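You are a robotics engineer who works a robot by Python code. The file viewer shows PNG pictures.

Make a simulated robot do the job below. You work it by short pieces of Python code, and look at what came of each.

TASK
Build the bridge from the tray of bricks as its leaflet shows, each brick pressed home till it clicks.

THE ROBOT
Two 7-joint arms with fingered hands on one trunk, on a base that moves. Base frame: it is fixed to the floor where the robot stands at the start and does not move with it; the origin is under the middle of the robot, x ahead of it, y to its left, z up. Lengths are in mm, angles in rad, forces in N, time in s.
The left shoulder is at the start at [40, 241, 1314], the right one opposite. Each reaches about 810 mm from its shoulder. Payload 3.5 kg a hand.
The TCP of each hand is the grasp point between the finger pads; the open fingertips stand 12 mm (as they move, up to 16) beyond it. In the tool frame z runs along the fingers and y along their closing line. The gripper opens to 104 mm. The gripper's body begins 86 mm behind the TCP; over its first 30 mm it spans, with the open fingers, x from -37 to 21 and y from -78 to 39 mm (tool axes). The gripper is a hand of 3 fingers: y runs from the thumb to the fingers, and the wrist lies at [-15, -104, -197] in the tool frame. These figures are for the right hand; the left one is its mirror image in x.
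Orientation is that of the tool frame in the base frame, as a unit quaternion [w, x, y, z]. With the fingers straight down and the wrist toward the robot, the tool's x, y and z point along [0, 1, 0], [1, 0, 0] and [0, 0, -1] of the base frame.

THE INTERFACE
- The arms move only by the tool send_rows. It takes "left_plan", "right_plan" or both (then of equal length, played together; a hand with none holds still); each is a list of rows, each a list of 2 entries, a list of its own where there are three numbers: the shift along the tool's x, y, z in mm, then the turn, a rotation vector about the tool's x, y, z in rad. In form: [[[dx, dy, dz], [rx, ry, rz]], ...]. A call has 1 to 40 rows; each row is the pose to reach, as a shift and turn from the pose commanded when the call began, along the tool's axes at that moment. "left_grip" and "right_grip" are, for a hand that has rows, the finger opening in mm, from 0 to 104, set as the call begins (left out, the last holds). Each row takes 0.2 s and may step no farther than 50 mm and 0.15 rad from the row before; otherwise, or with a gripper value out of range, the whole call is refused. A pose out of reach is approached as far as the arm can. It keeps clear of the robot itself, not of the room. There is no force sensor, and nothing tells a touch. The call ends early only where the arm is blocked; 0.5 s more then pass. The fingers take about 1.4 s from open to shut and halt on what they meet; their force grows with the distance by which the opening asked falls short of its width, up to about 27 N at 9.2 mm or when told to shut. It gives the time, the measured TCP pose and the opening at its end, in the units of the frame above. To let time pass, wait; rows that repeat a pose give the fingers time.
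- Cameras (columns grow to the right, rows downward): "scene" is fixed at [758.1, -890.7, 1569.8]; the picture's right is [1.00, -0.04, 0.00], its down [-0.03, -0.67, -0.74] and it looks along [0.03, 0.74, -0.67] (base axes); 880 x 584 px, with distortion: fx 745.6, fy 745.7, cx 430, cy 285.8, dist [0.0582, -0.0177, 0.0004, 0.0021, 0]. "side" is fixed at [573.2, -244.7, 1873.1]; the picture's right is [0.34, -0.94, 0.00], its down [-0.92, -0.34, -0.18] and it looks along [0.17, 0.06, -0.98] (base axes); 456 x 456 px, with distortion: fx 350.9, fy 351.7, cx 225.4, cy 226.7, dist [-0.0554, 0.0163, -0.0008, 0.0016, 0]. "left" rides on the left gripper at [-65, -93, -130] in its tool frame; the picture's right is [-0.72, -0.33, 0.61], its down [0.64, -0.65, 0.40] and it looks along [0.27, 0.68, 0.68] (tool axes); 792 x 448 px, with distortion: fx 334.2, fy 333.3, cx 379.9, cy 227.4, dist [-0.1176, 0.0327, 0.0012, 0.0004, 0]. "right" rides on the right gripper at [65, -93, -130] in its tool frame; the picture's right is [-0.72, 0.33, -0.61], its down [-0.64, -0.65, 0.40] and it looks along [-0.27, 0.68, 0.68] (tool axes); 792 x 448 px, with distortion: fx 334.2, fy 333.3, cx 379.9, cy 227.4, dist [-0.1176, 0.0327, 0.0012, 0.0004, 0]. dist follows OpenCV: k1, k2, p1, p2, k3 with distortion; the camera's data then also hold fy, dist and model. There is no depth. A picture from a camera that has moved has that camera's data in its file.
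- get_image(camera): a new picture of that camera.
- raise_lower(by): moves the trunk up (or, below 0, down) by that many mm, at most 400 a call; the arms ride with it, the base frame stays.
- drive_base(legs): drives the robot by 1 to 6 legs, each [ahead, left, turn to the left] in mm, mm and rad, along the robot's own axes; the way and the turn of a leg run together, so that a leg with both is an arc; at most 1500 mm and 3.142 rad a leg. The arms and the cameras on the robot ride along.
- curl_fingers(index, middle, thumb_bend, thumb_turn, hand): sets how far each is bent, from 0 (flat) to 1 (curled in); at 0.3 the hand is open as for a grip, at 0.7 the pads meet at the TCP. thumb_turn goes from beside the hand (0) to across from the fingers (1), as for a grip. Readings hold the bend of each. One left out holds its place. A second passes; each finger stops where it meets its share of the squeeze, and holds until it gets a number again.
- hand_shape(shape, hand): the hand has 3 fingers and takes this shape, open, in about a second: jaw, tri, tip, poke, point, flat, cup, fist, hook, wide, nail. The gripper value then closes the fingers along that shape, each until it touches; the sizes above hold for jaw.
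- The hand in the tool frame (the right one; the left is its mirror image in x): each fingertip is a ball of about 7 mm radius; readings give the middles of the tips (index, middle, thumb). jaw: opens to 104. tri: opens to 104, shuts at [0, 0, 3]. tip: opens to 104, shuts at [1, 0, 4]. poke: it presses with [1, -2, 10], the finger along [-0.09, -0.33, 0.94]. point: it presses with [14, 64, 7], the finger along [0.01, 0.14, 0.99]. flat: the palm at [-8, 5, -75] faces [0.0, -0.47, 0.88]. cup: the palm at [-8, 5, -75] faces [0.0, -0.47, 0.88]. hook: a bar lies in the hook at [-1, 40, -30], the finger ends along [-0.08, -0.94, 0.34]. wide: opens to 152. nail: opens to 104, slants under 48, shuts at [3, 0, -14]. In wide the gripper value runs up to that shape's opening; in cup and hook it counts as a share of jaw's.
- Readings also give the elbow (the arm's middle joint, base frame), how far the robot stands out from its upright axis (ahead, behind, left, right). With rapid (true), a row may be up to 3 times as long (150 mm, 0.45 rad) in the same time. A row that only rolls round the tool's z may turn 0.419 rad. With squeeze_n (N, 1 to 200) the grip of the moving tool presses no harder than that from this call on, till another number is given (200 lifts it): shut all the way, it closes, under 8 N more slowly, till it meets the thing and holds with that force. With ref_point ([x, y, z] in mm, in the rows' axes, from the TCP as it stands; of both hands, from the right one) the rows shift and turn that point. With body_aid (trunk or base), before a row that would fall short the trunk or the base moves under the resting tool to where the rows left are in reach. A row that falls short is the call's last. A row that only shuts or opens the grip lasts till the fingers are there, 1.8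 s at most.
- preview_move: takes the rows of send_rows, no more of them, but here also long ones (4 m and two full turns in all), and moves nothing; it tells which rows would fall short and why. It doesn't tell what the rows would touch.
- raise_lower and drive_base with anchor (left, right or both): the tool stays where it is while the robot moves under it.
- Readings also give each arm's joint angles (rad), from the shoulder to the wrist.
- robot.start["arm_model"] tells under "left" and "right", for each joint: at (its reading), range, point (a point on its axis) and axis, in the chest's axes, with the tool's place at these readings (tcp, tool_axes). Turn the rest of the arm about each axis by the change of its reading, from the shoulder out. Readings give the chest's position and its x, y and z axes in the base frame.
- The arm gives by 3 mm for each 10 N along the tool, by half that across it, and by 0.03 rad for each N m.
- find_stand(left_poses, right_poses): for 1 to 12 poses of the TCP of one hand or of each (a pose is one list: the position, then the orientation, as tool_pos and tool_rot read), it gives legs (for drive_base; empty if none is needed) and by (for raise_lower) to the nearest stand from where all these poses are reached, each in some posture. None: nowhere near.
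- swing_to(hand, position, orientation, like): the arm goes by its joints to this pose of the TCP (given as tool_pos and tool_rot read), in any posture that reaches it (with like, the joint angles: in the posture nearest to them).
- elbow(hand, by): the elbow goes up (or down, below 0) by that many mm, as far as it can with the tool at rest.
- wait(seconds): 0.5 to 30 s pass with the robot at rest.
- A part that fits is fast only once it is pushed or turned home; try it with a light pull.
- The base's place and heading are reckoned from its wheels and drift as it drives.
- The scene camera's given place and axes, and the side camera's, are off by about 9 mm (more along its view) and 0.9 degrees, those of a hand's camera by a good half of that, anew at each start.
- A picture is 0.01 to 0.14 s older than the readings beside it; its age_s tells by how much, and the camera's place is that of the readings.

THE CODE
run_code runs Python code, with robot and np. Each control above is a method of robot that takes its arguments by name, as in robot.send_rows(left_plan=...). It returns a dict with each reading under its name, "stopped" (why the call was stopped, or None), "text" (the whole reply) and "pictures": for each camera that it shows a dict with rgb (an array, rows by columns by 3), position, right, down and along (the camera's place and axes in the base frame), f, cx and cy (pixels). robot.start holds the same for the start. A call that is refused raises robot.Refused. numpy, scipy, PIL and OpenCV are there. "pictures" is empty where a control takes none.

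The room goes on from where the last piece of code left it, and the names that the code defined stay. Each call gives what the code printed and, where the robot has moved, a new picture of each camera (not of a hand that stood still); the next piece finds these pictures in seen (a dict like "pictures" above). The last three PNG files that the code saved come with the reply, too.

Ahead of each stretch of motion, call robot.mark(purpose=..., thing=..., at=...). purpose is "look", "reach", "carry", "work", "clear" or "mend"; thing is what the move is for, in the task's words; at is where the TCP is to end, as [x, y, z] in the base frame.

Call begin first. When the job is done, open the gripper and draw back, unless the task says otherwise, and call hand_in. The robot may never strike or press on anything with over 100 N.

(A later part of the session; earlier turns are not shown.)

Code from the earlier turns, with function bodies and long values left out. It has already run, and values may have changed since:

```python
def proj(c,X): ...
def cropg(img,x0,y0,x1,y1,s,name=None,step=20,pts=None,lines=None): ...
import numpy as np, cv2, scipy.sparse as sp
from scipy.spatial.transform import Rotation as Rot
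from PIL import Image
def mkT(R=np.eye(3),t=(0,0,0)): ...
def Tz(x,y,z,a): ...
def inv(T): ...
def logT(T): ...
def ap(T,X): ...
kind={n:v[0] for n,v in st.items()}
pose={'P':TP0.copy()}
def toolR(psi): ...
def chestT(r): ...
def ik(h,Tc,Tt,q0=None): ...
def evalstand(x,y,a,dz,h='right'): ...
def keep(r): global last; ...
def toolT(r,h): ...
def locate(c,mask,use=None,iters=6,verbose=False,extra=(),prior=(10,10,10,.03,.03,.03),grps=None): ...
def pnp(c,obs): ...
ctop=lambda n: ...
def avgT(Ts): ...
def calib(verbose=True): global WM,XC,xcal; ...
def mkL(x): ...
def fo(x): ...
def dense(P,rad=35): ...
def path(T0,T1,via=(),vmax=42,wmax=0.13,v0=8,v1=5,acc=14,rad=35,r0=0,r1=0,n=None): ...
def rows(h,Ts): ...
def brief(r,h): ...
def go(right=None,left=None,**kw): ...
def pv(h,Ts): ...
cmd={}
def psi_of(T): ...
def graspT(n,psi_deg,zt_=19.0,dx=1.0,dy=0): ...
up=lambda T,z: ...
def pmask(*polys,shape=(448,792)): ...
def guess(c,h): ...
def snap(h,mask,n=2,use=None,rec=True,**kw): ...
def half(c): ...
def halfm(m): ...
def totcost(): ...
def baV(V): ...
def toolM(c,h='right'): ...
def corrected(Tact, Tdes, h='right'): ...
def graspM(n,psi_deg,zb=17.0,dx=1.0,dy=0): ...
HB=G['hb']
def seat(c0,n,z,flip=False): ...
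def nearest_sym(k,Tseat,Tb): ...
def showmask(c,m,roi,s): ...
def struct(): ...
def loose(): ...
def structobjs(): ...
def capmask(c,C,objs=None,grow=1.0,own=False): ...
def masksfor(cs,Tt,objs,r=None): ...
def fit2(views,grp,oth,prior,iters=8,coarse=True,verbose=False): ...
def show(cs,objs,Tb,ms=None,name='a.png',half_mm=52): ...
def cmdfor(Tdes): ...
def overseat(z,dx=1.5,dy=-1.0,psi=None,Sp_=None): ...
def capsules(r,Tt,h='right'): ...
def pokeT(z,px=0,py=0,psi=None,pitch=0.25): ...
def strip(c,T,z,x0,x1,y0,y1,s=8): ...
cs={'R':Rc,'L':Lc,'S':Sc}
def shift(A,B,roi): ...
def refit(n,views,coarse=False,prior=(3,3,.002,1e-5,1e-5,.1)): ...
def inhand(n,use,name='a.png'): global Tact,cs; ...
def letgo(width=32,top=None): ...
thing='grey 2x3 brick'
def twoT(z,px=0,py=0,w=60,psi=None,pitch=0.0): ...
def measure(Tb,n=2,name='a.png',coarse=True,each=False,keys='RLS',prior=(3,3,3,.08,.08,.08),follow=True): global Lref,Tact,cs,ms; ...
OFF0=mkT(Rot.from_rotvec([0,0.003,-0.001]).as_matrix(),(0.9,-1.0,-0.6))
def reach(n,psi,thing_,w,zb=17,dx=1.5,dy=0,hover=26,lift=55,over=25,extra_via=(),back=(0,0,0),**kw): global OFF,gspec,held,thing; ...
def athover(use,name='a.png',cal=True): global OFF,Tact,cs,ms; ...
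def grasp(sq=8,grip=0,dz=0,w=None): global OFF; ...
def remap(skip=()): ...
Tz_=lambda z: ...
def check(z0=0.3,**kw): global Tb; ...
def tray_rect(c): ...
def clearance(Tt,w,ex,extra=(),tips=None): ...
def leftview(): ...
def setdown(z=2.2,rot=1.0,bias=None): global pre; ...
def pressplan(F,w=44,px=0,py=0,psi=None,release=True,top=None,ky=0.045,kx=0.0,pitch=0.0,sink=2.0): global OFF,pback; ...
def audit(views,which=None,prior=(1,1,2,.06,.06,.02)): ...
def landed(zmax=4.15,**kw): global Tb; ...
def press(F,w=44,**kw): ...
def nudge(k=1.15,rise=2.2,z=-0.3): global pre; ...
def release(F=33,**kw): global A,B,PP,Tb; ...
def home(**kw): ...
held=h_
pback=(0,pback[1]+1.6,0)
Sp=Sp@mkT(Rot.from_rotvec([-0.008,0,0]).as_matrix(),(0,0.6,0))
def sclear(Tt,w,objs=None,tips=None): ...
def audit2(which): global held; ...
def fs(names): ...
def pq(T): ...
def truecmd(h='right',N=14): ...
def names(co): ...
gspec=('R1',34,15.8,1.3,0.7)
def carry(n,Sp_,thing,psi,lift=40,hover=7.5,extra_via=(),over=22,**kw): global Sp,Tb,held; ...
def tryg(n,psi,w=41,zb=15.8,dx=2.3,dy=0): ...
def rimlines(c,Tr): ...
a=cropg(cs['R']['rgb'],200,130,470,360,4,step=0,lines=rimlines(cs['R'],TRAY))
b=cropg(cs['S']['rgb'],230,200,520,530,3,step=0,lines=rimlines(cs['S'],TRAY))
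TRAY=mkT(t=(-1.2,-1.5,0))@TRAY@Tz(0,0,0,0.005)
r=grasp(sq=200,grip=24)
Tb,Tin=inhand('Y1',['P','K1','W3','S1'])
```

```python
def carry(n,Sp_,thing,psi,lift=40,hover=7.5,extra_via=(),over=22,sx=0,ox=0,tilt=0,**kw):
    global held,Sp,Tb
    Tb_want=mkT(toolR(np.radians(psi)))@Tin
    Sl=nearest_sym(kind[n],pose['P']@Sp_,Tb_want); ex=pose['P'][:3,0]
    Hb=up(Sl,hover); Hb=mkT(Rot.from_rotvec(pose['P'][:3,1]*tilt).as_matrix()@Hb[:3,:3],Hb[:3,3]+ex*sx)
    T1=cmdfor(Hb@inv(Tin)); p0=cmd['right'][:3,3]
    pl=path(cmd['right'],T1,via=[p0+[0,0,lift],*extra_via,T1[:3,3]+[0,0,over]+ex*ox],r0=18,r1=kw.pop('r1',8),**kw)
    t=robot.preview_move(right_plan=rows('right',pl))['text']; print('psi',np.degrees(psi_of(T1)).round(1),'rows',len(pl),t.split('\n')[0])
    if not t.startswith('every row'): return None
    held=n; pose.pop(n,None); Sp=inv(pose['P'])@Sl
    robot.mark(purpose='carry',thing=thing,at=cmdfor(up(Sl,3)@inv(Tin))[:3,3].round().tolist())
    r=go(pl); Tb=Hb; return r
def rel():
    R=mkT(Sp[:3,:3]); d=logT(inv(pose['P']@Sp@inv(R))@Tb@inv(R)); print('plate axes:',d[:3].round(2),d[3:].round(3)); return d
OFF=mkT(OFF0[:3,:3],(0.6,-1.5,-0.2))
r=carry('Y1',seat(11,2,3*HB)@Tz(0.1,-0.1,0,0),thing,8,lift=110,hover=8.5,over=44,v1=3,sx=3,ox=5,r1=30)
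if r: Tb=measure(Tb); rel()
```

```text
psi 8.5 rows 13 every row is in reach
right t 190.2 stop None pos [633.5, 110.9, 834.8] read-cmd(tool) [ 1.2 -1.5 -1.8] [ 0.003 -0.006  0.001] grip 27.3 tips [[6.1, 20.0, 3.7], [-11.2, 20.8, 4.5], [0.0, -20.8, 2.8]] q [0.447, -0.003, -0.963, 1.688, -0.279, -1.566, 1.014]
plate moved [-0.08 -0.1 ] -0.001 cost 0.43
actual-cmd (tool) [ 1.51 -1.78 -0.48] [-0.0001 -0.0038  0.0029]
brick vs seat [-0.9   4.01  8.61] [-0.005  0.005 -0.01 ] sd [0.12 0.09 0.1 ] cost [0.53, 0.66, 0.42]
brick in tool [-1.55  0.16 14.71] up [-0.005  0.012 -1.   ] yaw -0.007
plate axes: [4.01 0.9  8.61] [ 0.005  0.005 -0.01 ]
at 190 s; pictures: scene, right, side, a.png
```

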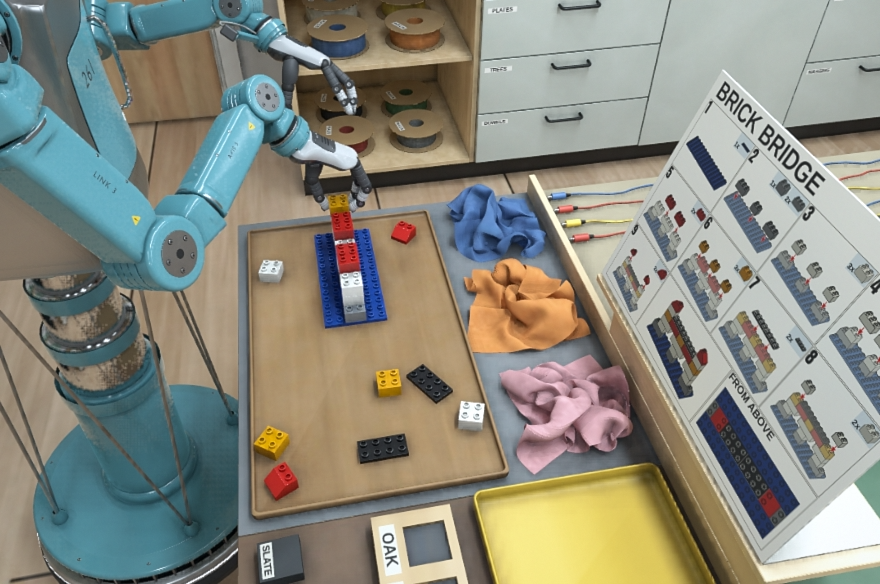

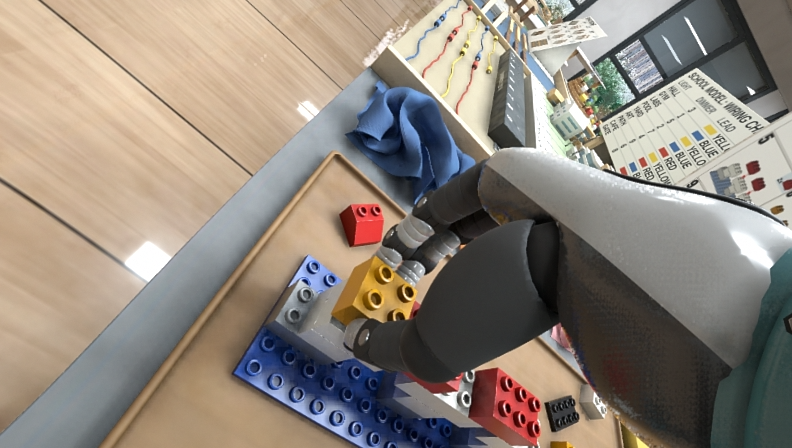

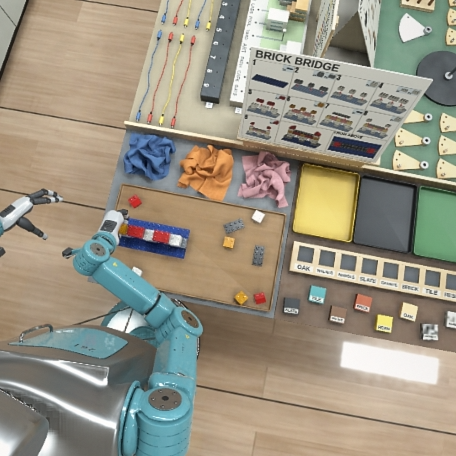

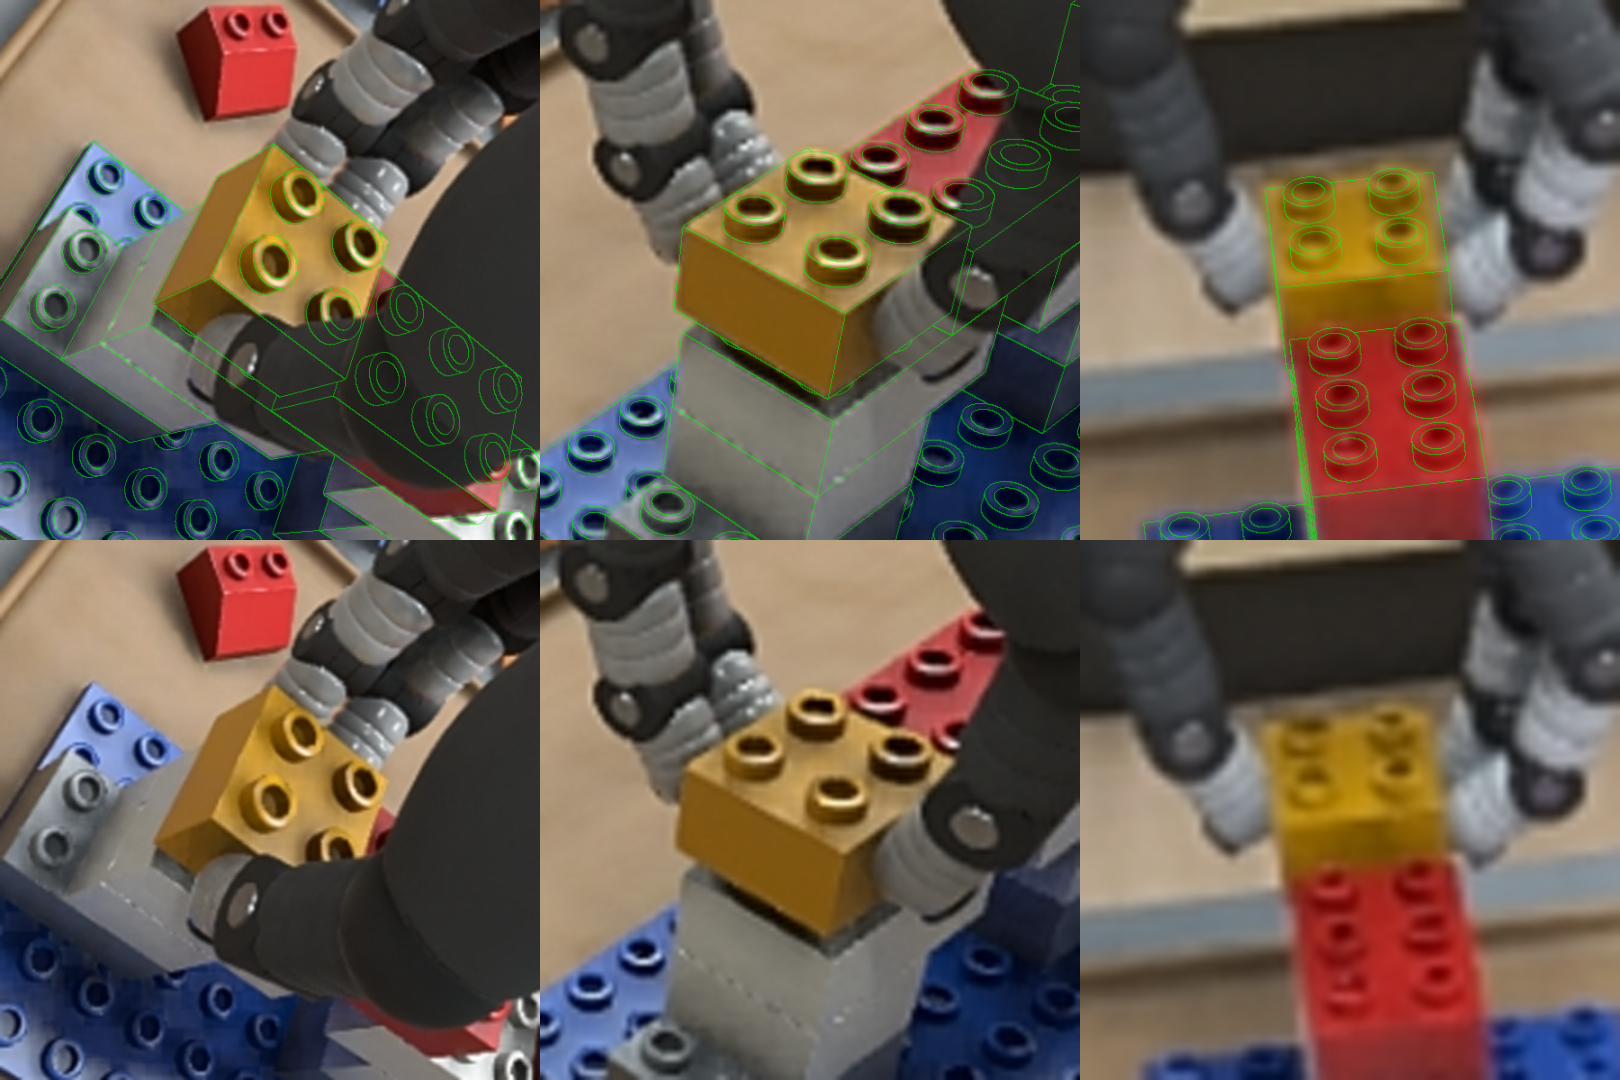

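```python
r=setdown(z=0.3,bias=(-0.45,0.3,0)); ok=landed(); rel(); print(ok)
```

```text
bias [-0.45  0.3   0.  ]
right t 191.2 stop None pos [633.9, 107.1, 827.0] read-cmd(tool) [ 1.  -2.2 -2.3] [0.004 0.001 0.003] grip 27.5 tips [[6.1, 20.0, 3.7], [-11.2, 20.8, 4.5], [0.0, -20.8, 2.8]] q [0.435, 0.016, -0.958, 1.689, -0.272, -1.529, 1.014]
plate moved [0.3  0.07] 0.0016 cost 0.42
actual-cmd (tool) [ 1.18 -1.35 -2.47] [0.0028 0.0013 0.0046]
brick vs seat [ 0.22 -0.55  2.79] [-0.013  0.01   0.   ] sd [0.13 0.11 0.11] cost [0.57, 0.58, 0.52]
brick in tool [-2.01  0.14 14.19] up [ 0.014  0.019 -1.   ] yaw -0.011
drift [-0.326  0.432 -1.991  0.003  0.005  0.002]
plate axes: [-0.55 -0.22  2.79] [0.01  0.013 0.   ]
True
at 192 s; pictures: scene, right, side, a.png
```

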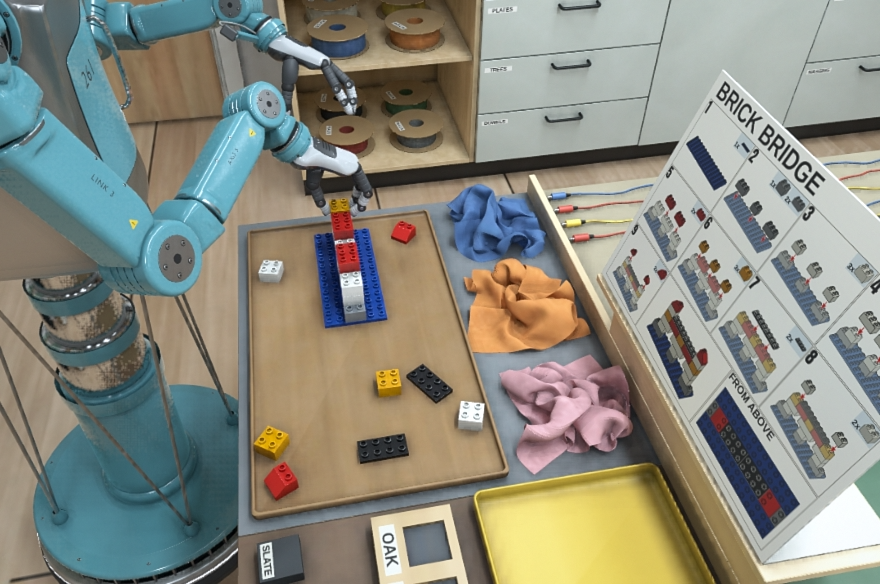

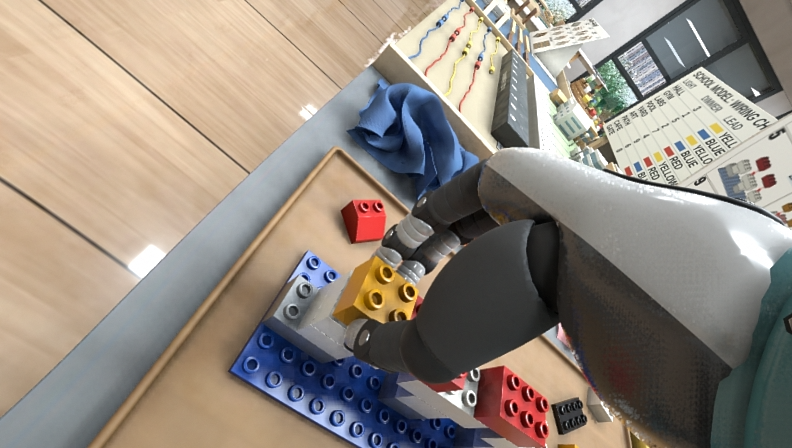

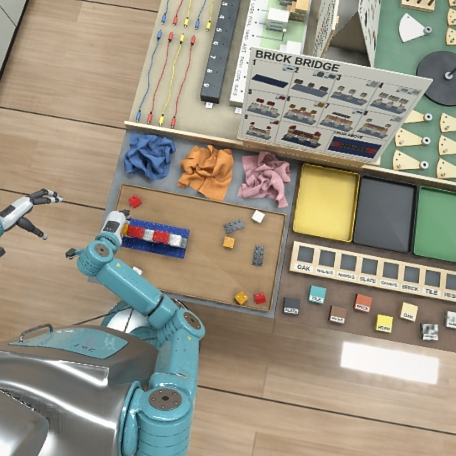

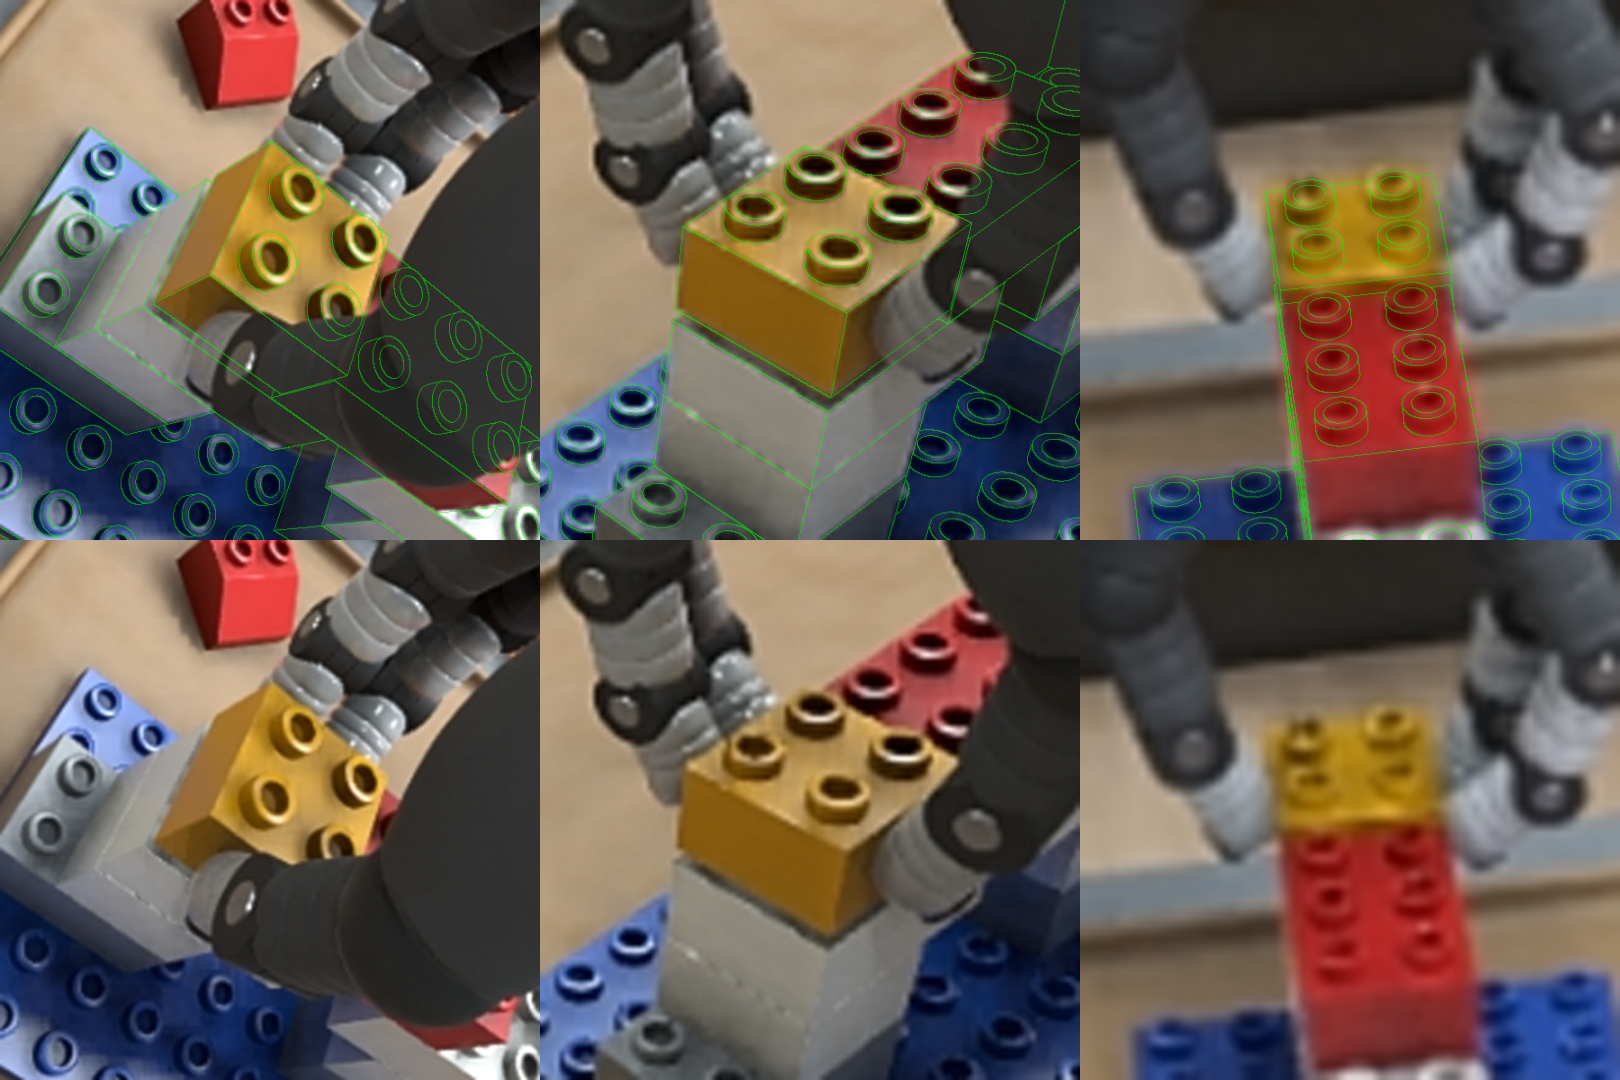

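```python
ok=release(33,px=-0.3,py=-1.2); print(ok)
if ok: home(); rel()
```

```text
right t 194.4 stop None pos [607.9, 103.6, 849.0] read-cmd(tool) [ 1.  -0.4  0.6] [ 0.002 -0.003 -0.003] grip 41.9 tips [[6.2, 29.1, 3.5], [-11.3, 29.2, 4.2], [-0.9, -29.8, 3.4]] q [0.401, 0.014, -0.977, 1.817, -0.297, -1.644, 0.986]
plate moved [0.04 0.09] 0.0007 cost 0.42
actual-cmd (tool) [ 0.87 -0.   -0.2 ] [ 0.004  -0.0031  0.0006]
brick vs seat [-0.09 -0.65  2.94] [-0.022  0.013 -0.017] sd [0.15 0.14 0.15] cost [0.99, 0.73, 0.51]
brick in tool [-2.39 26.58 36.57] up [ 0.016  0.009 -1.   ] yaw 0.015
True
right t 195.7 stop None pos [606.8, 103.6, 841.0] read-cmd(tool) [ 1.1  0.1 -9.9] [-0.024  0.     0.   ] grip 43.8 tips [[6.4, 26.3, 3.6], [-11.4, 27.6, 3.0], [-0.9, -29.8, 3.4]] q [0.384, 0.023, -0.991, 1.799, -0.326, -1.6, 1.011]
plate moved [-0.08 -0.15] -0.0009 cost 0.42
actual-cmd (tool) [ 1.07  0.55 -9.44] [-0.0218  0.0029  0.0034]
brick vs seat [0.04 0.01 0.21] [-0.005 -0.002 -0.002] sd [0.11 0.09 0.12] cost [0.58, 0.56, 0.32]
brick in tool [-2.22 27.19 30.8 ] up [ 0.005  0.019 -1.   ] yaw -0.001
balls in plate axes [[8.5, 1.4, 27.2], [-9.3, 0.1, 27.8]]
plate axes: [ 0.01 -0.04  0.21] [-0.002  0.005 -0.002]
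at 196 s; pictures: scene, right, side, a.png
```

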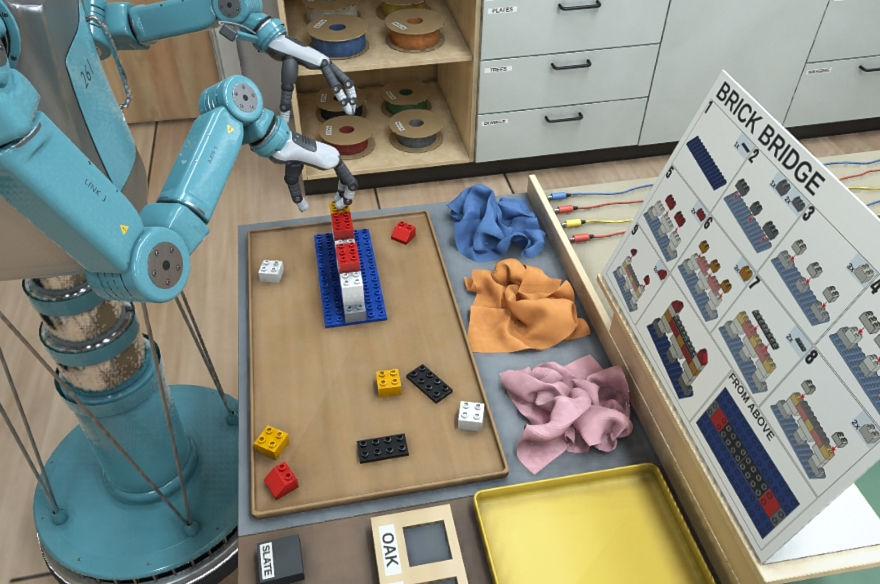

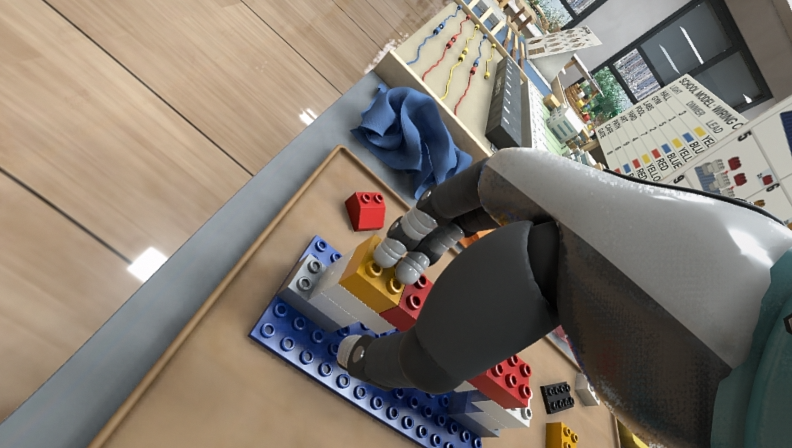

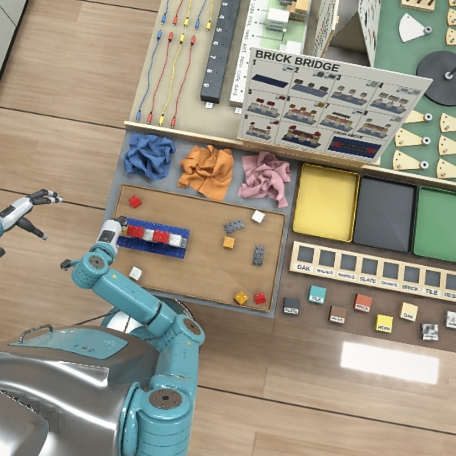

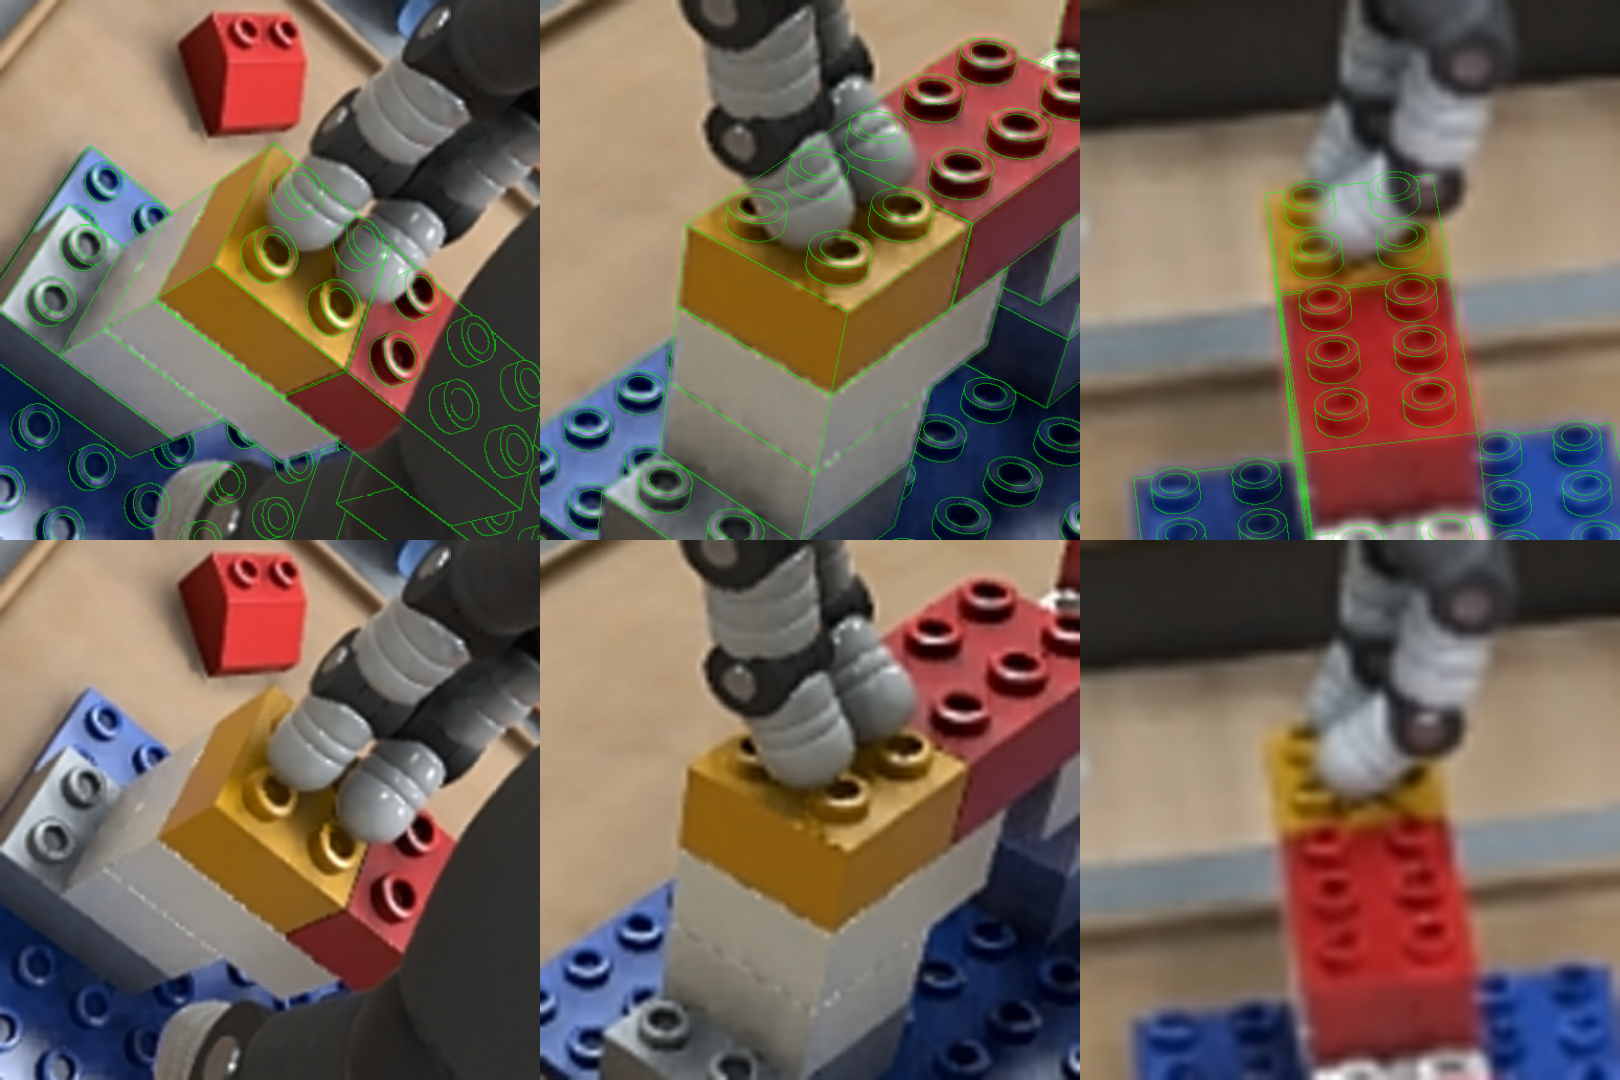

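```python
r=reach('Y2',97,'yellow 2x2 brick',42,zb=15.8,dx=2.4,back=np.array(pback)*1.5,lift=50,over=72)
if r:
    athover(['P','Y2','K1','K2','Y3'])
    print(clearance(graspM(*gspec),42,['Y2','P']),sclear(graspM(*gspec),42))
```

```text
16 every row is in reach
right t 199.5 stop None pos [716.1, -207.1, 787.1] read-cmd(tool) [1.3 1.3 0.1] [-0.001 -0.001  0.004] grip 41.9 tips [[5.5, 27.7, 3.4], [-10.7, 28.1, 4.4], [-0.3, -28.4, 2.6]] q [0.588, 0.833, -0.717, 1.278, 1.637, -1.185, -1.473]
plate moved [0.15 0.08] 0.0027 0.37
{'S1': ([-1.1, -1.3], np.float64(-0.001), [0.22])}
{'Y2': ([-0.0, 0.0], np.float64(0.0), [0.63, 0.32]), 'K1': ([0.0, 0.0], np.float64(0.0), [0.6, 0.24]), 'K2': ([0.0, -0.0], np.float64(0.0), [0.2, 0.23]), 'Y3': ([-0.0, 0.0], np.float64(0.0), [0.28])}
actual-cmd [-0.239 -0.117  0.616 -0.001  0.001  0.003]
{} {'2-G2': 81.2, '1-G2': 82.2, '5-G2': 85.4, '4-G2': 86.4}
at 199 s; pictures: scene, right, side, a.png
```

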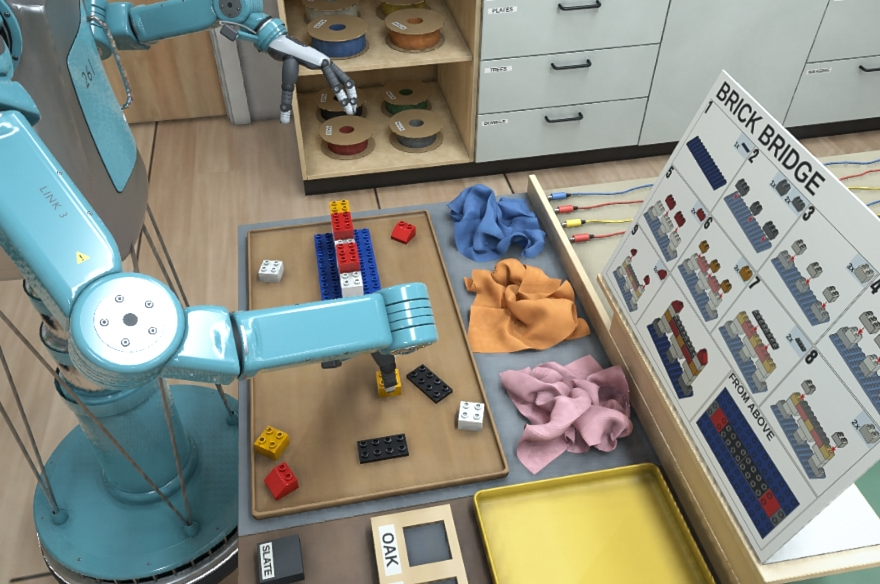

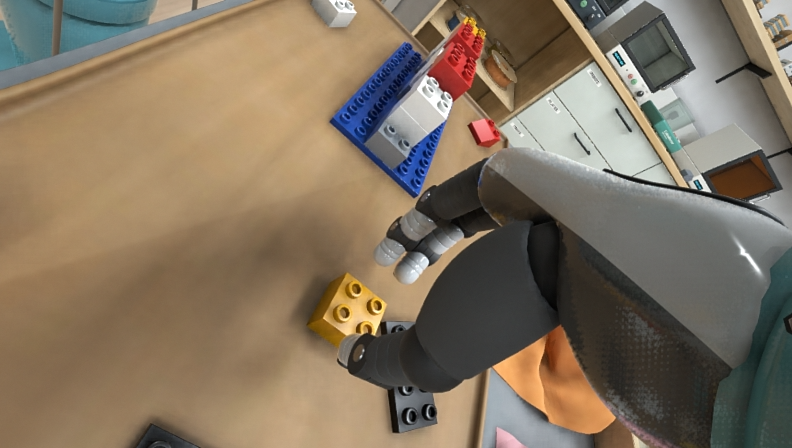

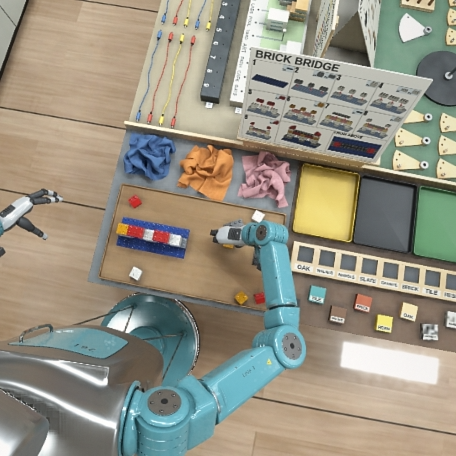

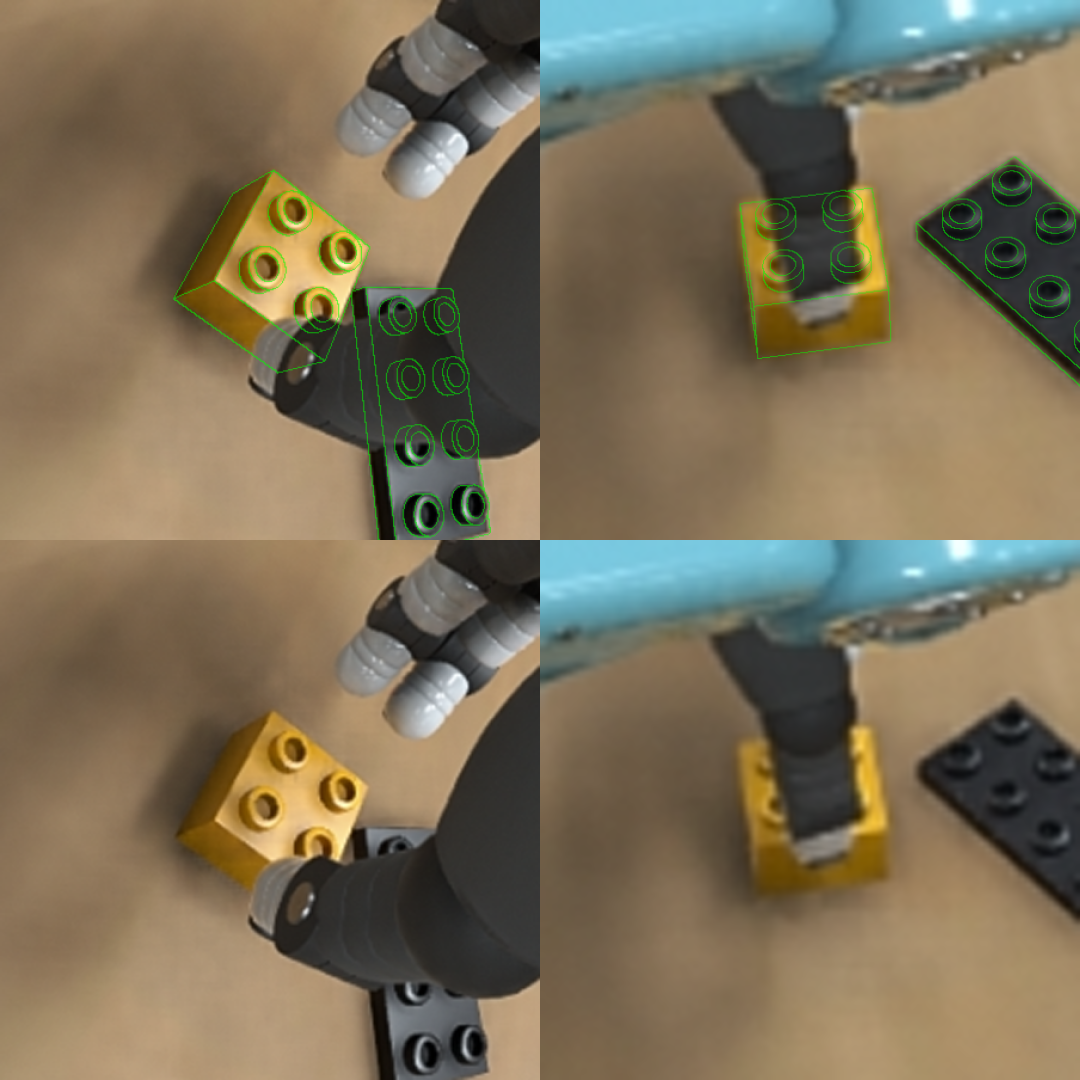

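```python
r=grasp(sq=200,grip=24,dz=-0.4)
Tb,Tin=inhand('Y2',['P','K1','K2','W1'])
```

```text
right t 200.5 stop None pos [714.5, -208.0, 762.5] read-cmd(tool) [ 2.3  1.2 -1.1] [ 0.001 -0.001  0.003] grip 41.9 tips [[5.5, 27.7, 3.4], [-10.7, 28.1, 4.4], [-0.3, -28.4, 2.6]] q [0.578, 0.785, -0.723, 1.19, 1.63, -1.164, -1.543]
right t 201.9 stop None pos [714.4, -208.2, 762.3] read-cmd(tool) [ 2.4  1.  -0.9] [ 0.001 -0.001  0.003] grip 26.0 tips [[5.5, 17.8, 4.7], [-10.7, 20.1, 3.5], [0.5, -23.4, 2.6]] q [0.578, 0.785, -0.723, 1.19, 1.628, -1.164, -1.543]
actual-cmd [ 0.833 -0.47  -0.06   0.001 -0.002  0.002] brick moved [ 0.129 -1.465  0.58  -0.006 -0.012  0.035]
brick in tool [-3.22 -1.09 14.91] up [ 0.007  0.005 -1.   ] yaw -0.039 [0.62, 0.14]
at 202 s; pictures: scene, right, side, a.png
```

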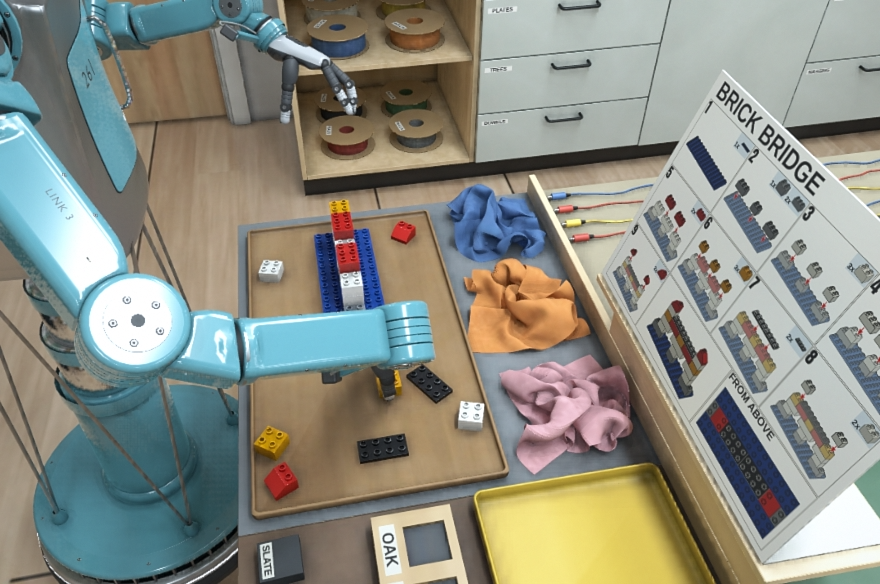

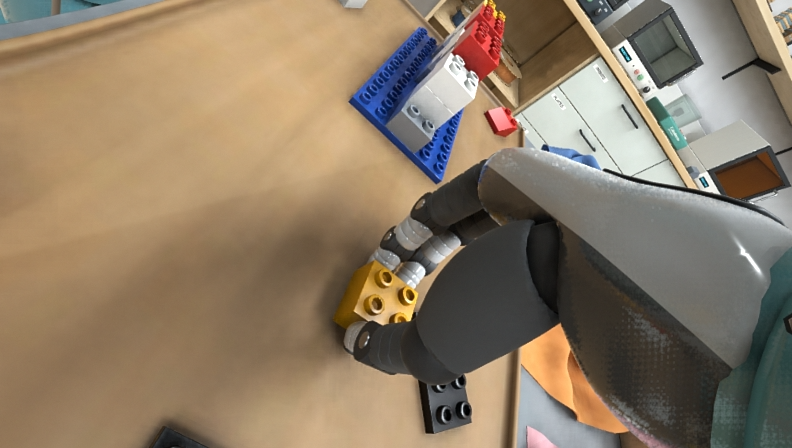

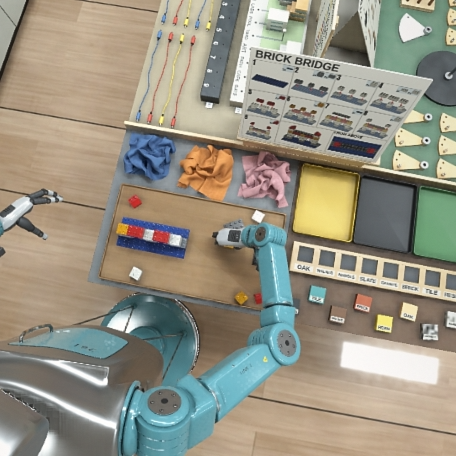

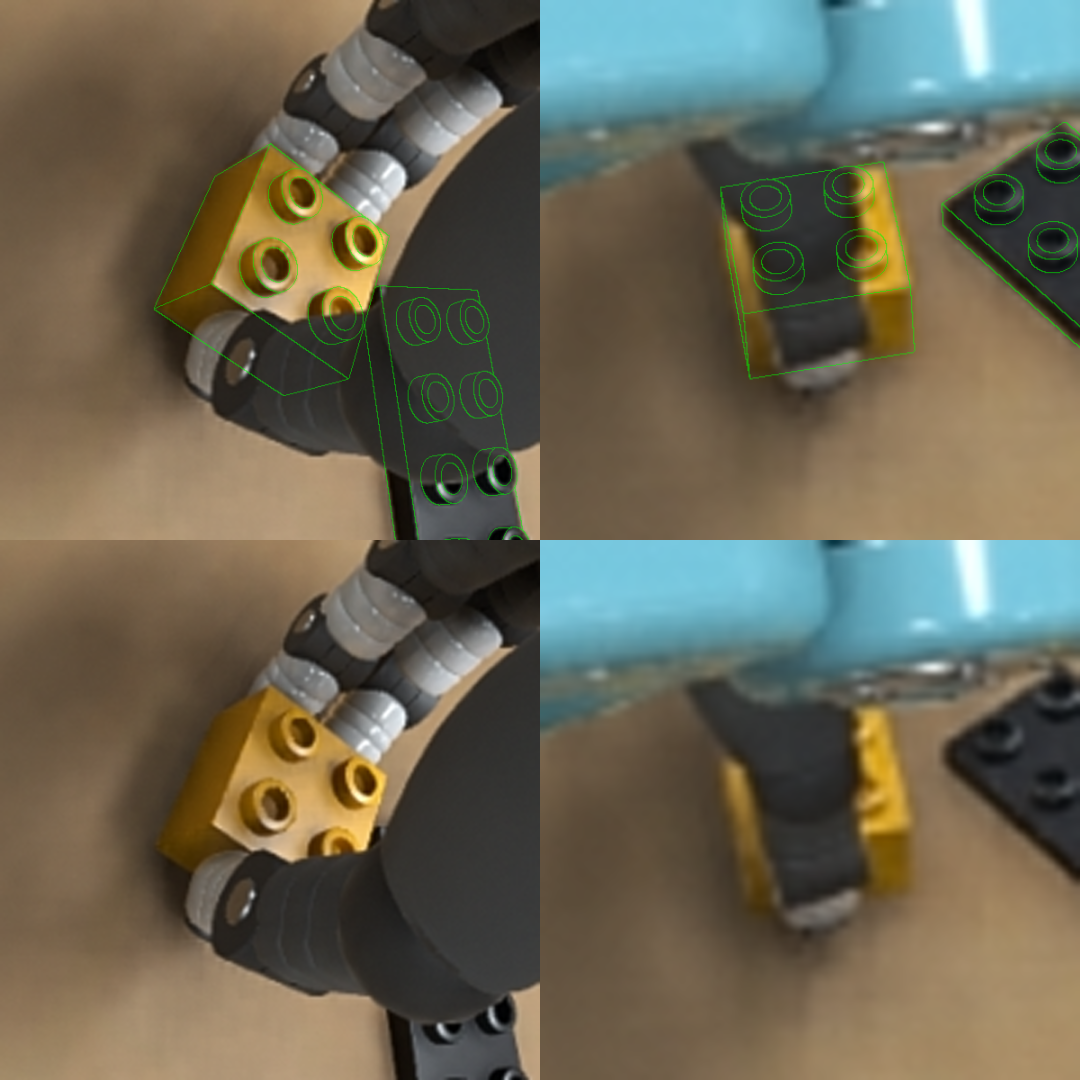

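```python
OFF=mkT(OFF0[:3,:3],(0.8,-1.4,-0.2))
r=carry('Y2',seat(6,2,3*HB)@Tz(-0.05,-0.15,0,0),thing,8,lift=105,hover=23.5,over=26,v1=3,r1=14)
if r: Tb=measure(Tb); rel(); audit2(['R1','R2','Y1'])
```

```text
psi 7.3 rows 16 every row is in reach
right t 205.6 stop None pos [648.7, 31.8, 847.3] read-cmd(tool) [ 2.4 -1.2  1.1] [ 0.005 -0.    -0.004] grip 26.5 tips [[5.5, 17.8, 4.7], [-10.7, 20.1, 3.5], [0.5, -23.4, 2.6]] q [0.41, 0.237, -0.887, 1.944, -0.148, -1.597, 0.986]
plate moved [-0.04  0.09] -0.0009 cost 0.39
actual-cmd (tool) [ 0.92 -2.19  0.02] [-0.0011 -0.     -0.0006]
brick vs seat [-0.18 -1.11 22.63] [-0.009 -0.001 -0.003] sd [0.08 0.11 0.07] cost [0.64, 0.64, 0.54]
brick in tool [-3.21 -1.53 15.56] up [ 0.005  0.015 -1.   ] yaw -0.035
plate axes: [ 0.18  1.11 22.63] [ 0.009  0.001 -0.003]
  R1 xyz [ 0.06 -0.03  0.07] rot [0.    0.001 0.003] sd [0.082 0.003 0.003] [1.17, 0.65, 1.09]
  R2 xyz [ 0.02 -0.07 -0.45] rot [-0.023  0.026 -0.009] sd [0.174 0.009 0.008] [0.33, 1.06, 0.4]
  Y1 xyz [-0.09  0.03  0.02] rot [-0.     0.002  0.001] sd [0.049 0.002 0.003] [0.75, 0.58, 0.42]
at 206 s; pictures: scene, right, side, a.png
```

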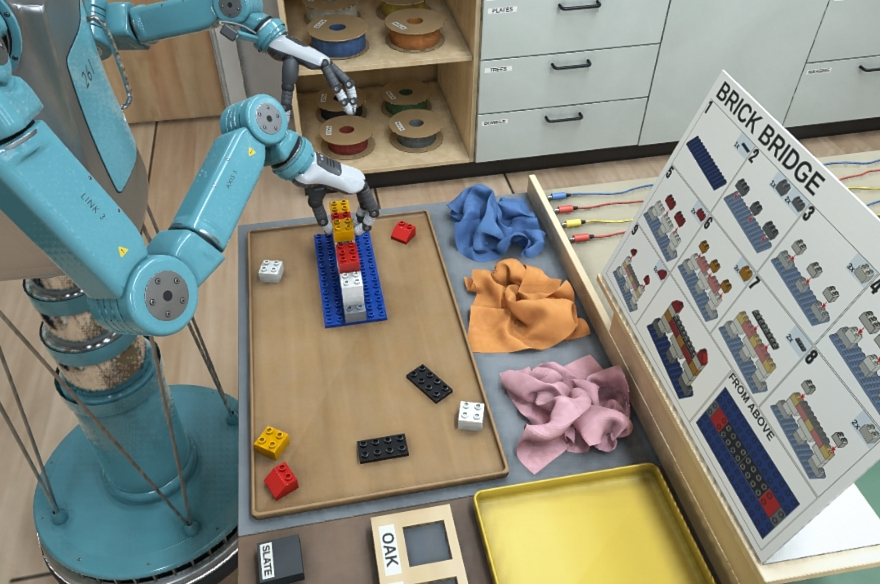

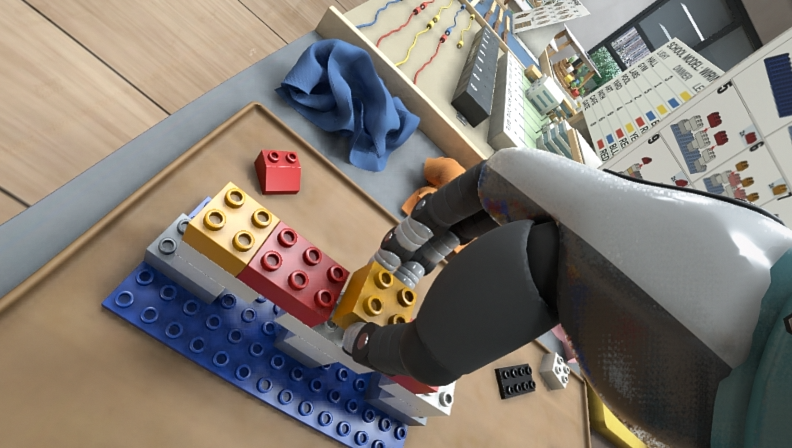

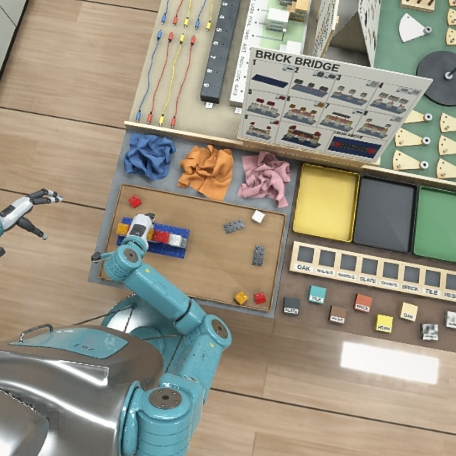

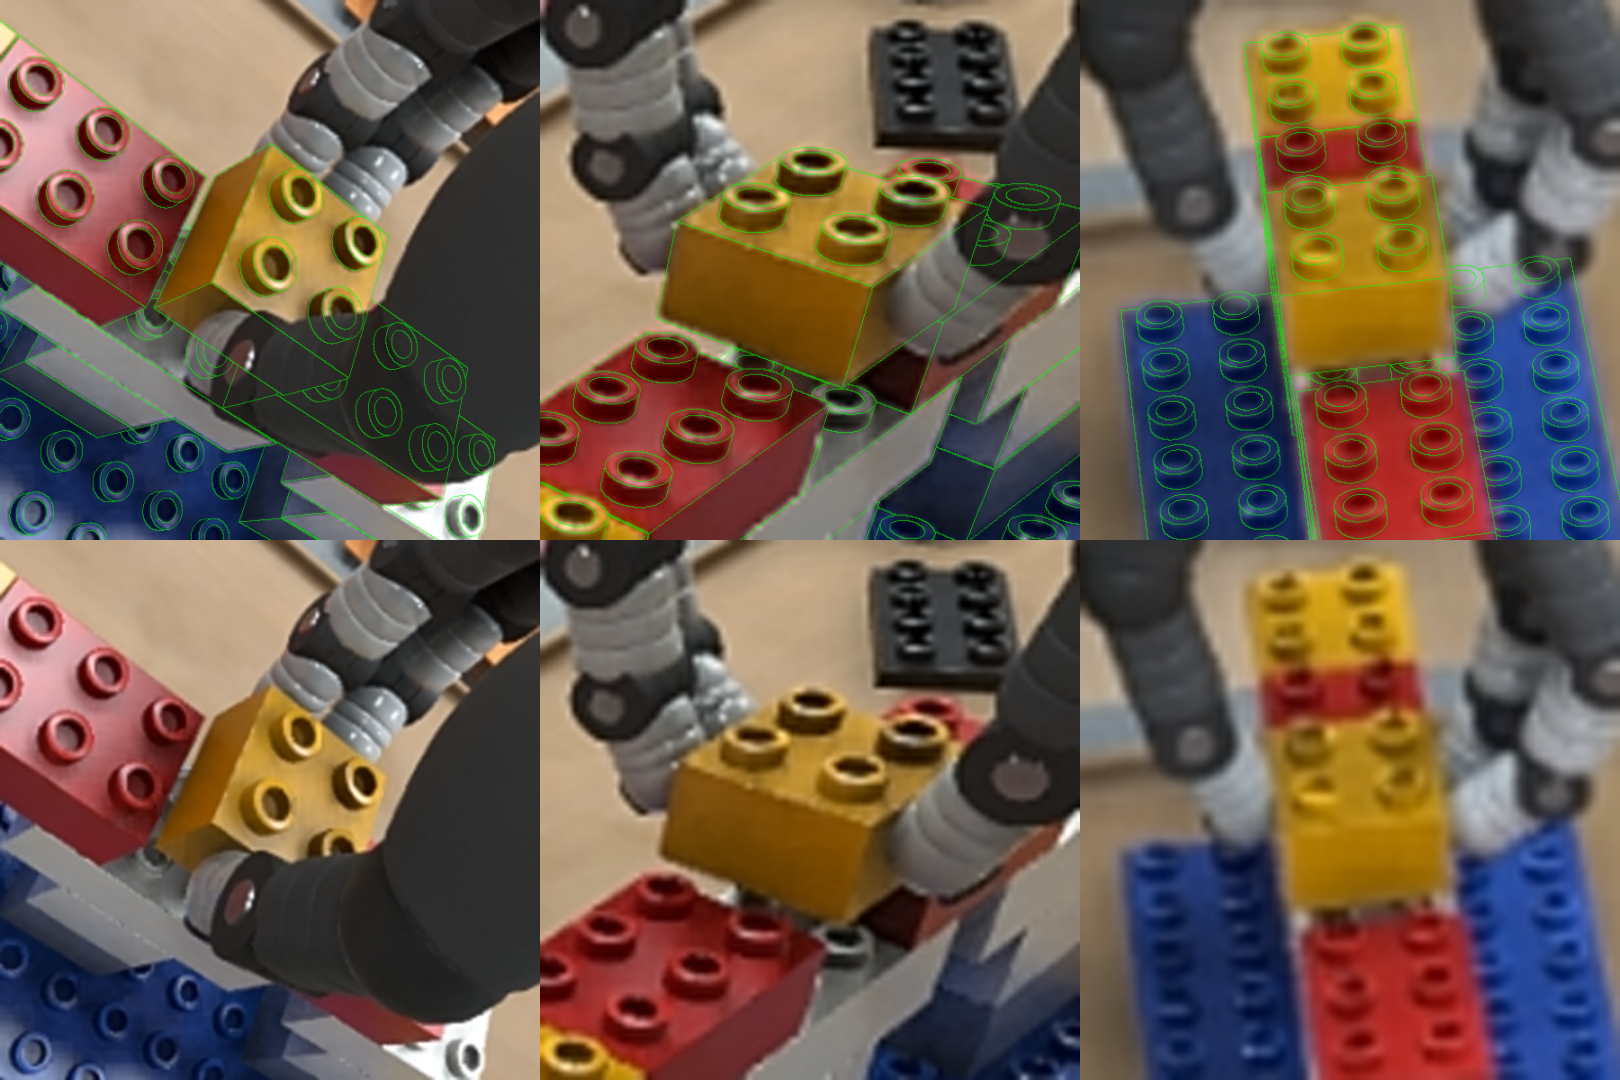

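```python
r=setdown(z=15.5,bias=(0.0,0.5,0))
Tb=measure(up(pose['P']@Sp,16.5),coarse=True); d=rel()
```

```text
bias [0.  0.5 0. ]
right t 206.8 stop None pos [647.6, 29.2, 841.4] read-cmd(tool) [ 0.1 -3.1 -0.1] [ 0.005 -0.003 -0.001] grip 26.2 tips [[5.5, 17.8, 4.7], [-11.0, 20.1, 2.5], [0.5, -23.4, 2.6]] q [0.4, 0.241, -0.894, 1.929, -0.162, -1.569, 0.995]
plate moved [0.01 0.01] -0.0 cost 0.38
actual-cmd (tool) [ 0.48 -2.32 -0.01] [-0.0001 -0.0026  0.0019]
brick vs seat [ 0.67 -0.43 15.34] [ 0.005 -0.015  0.001] sd [0.11 0.12 0.08] cost [0.66, 0.65, 0.43]
brick in tool [-3.41 -1.29 15.73] up [ 0.017  0.009 -1.   ] yaw -0.039
plate axes: [-0.67  0.43 15.34] [-0.005  0.015  0.001]
at 207 s; pictures: scene, right, side, a.png
```

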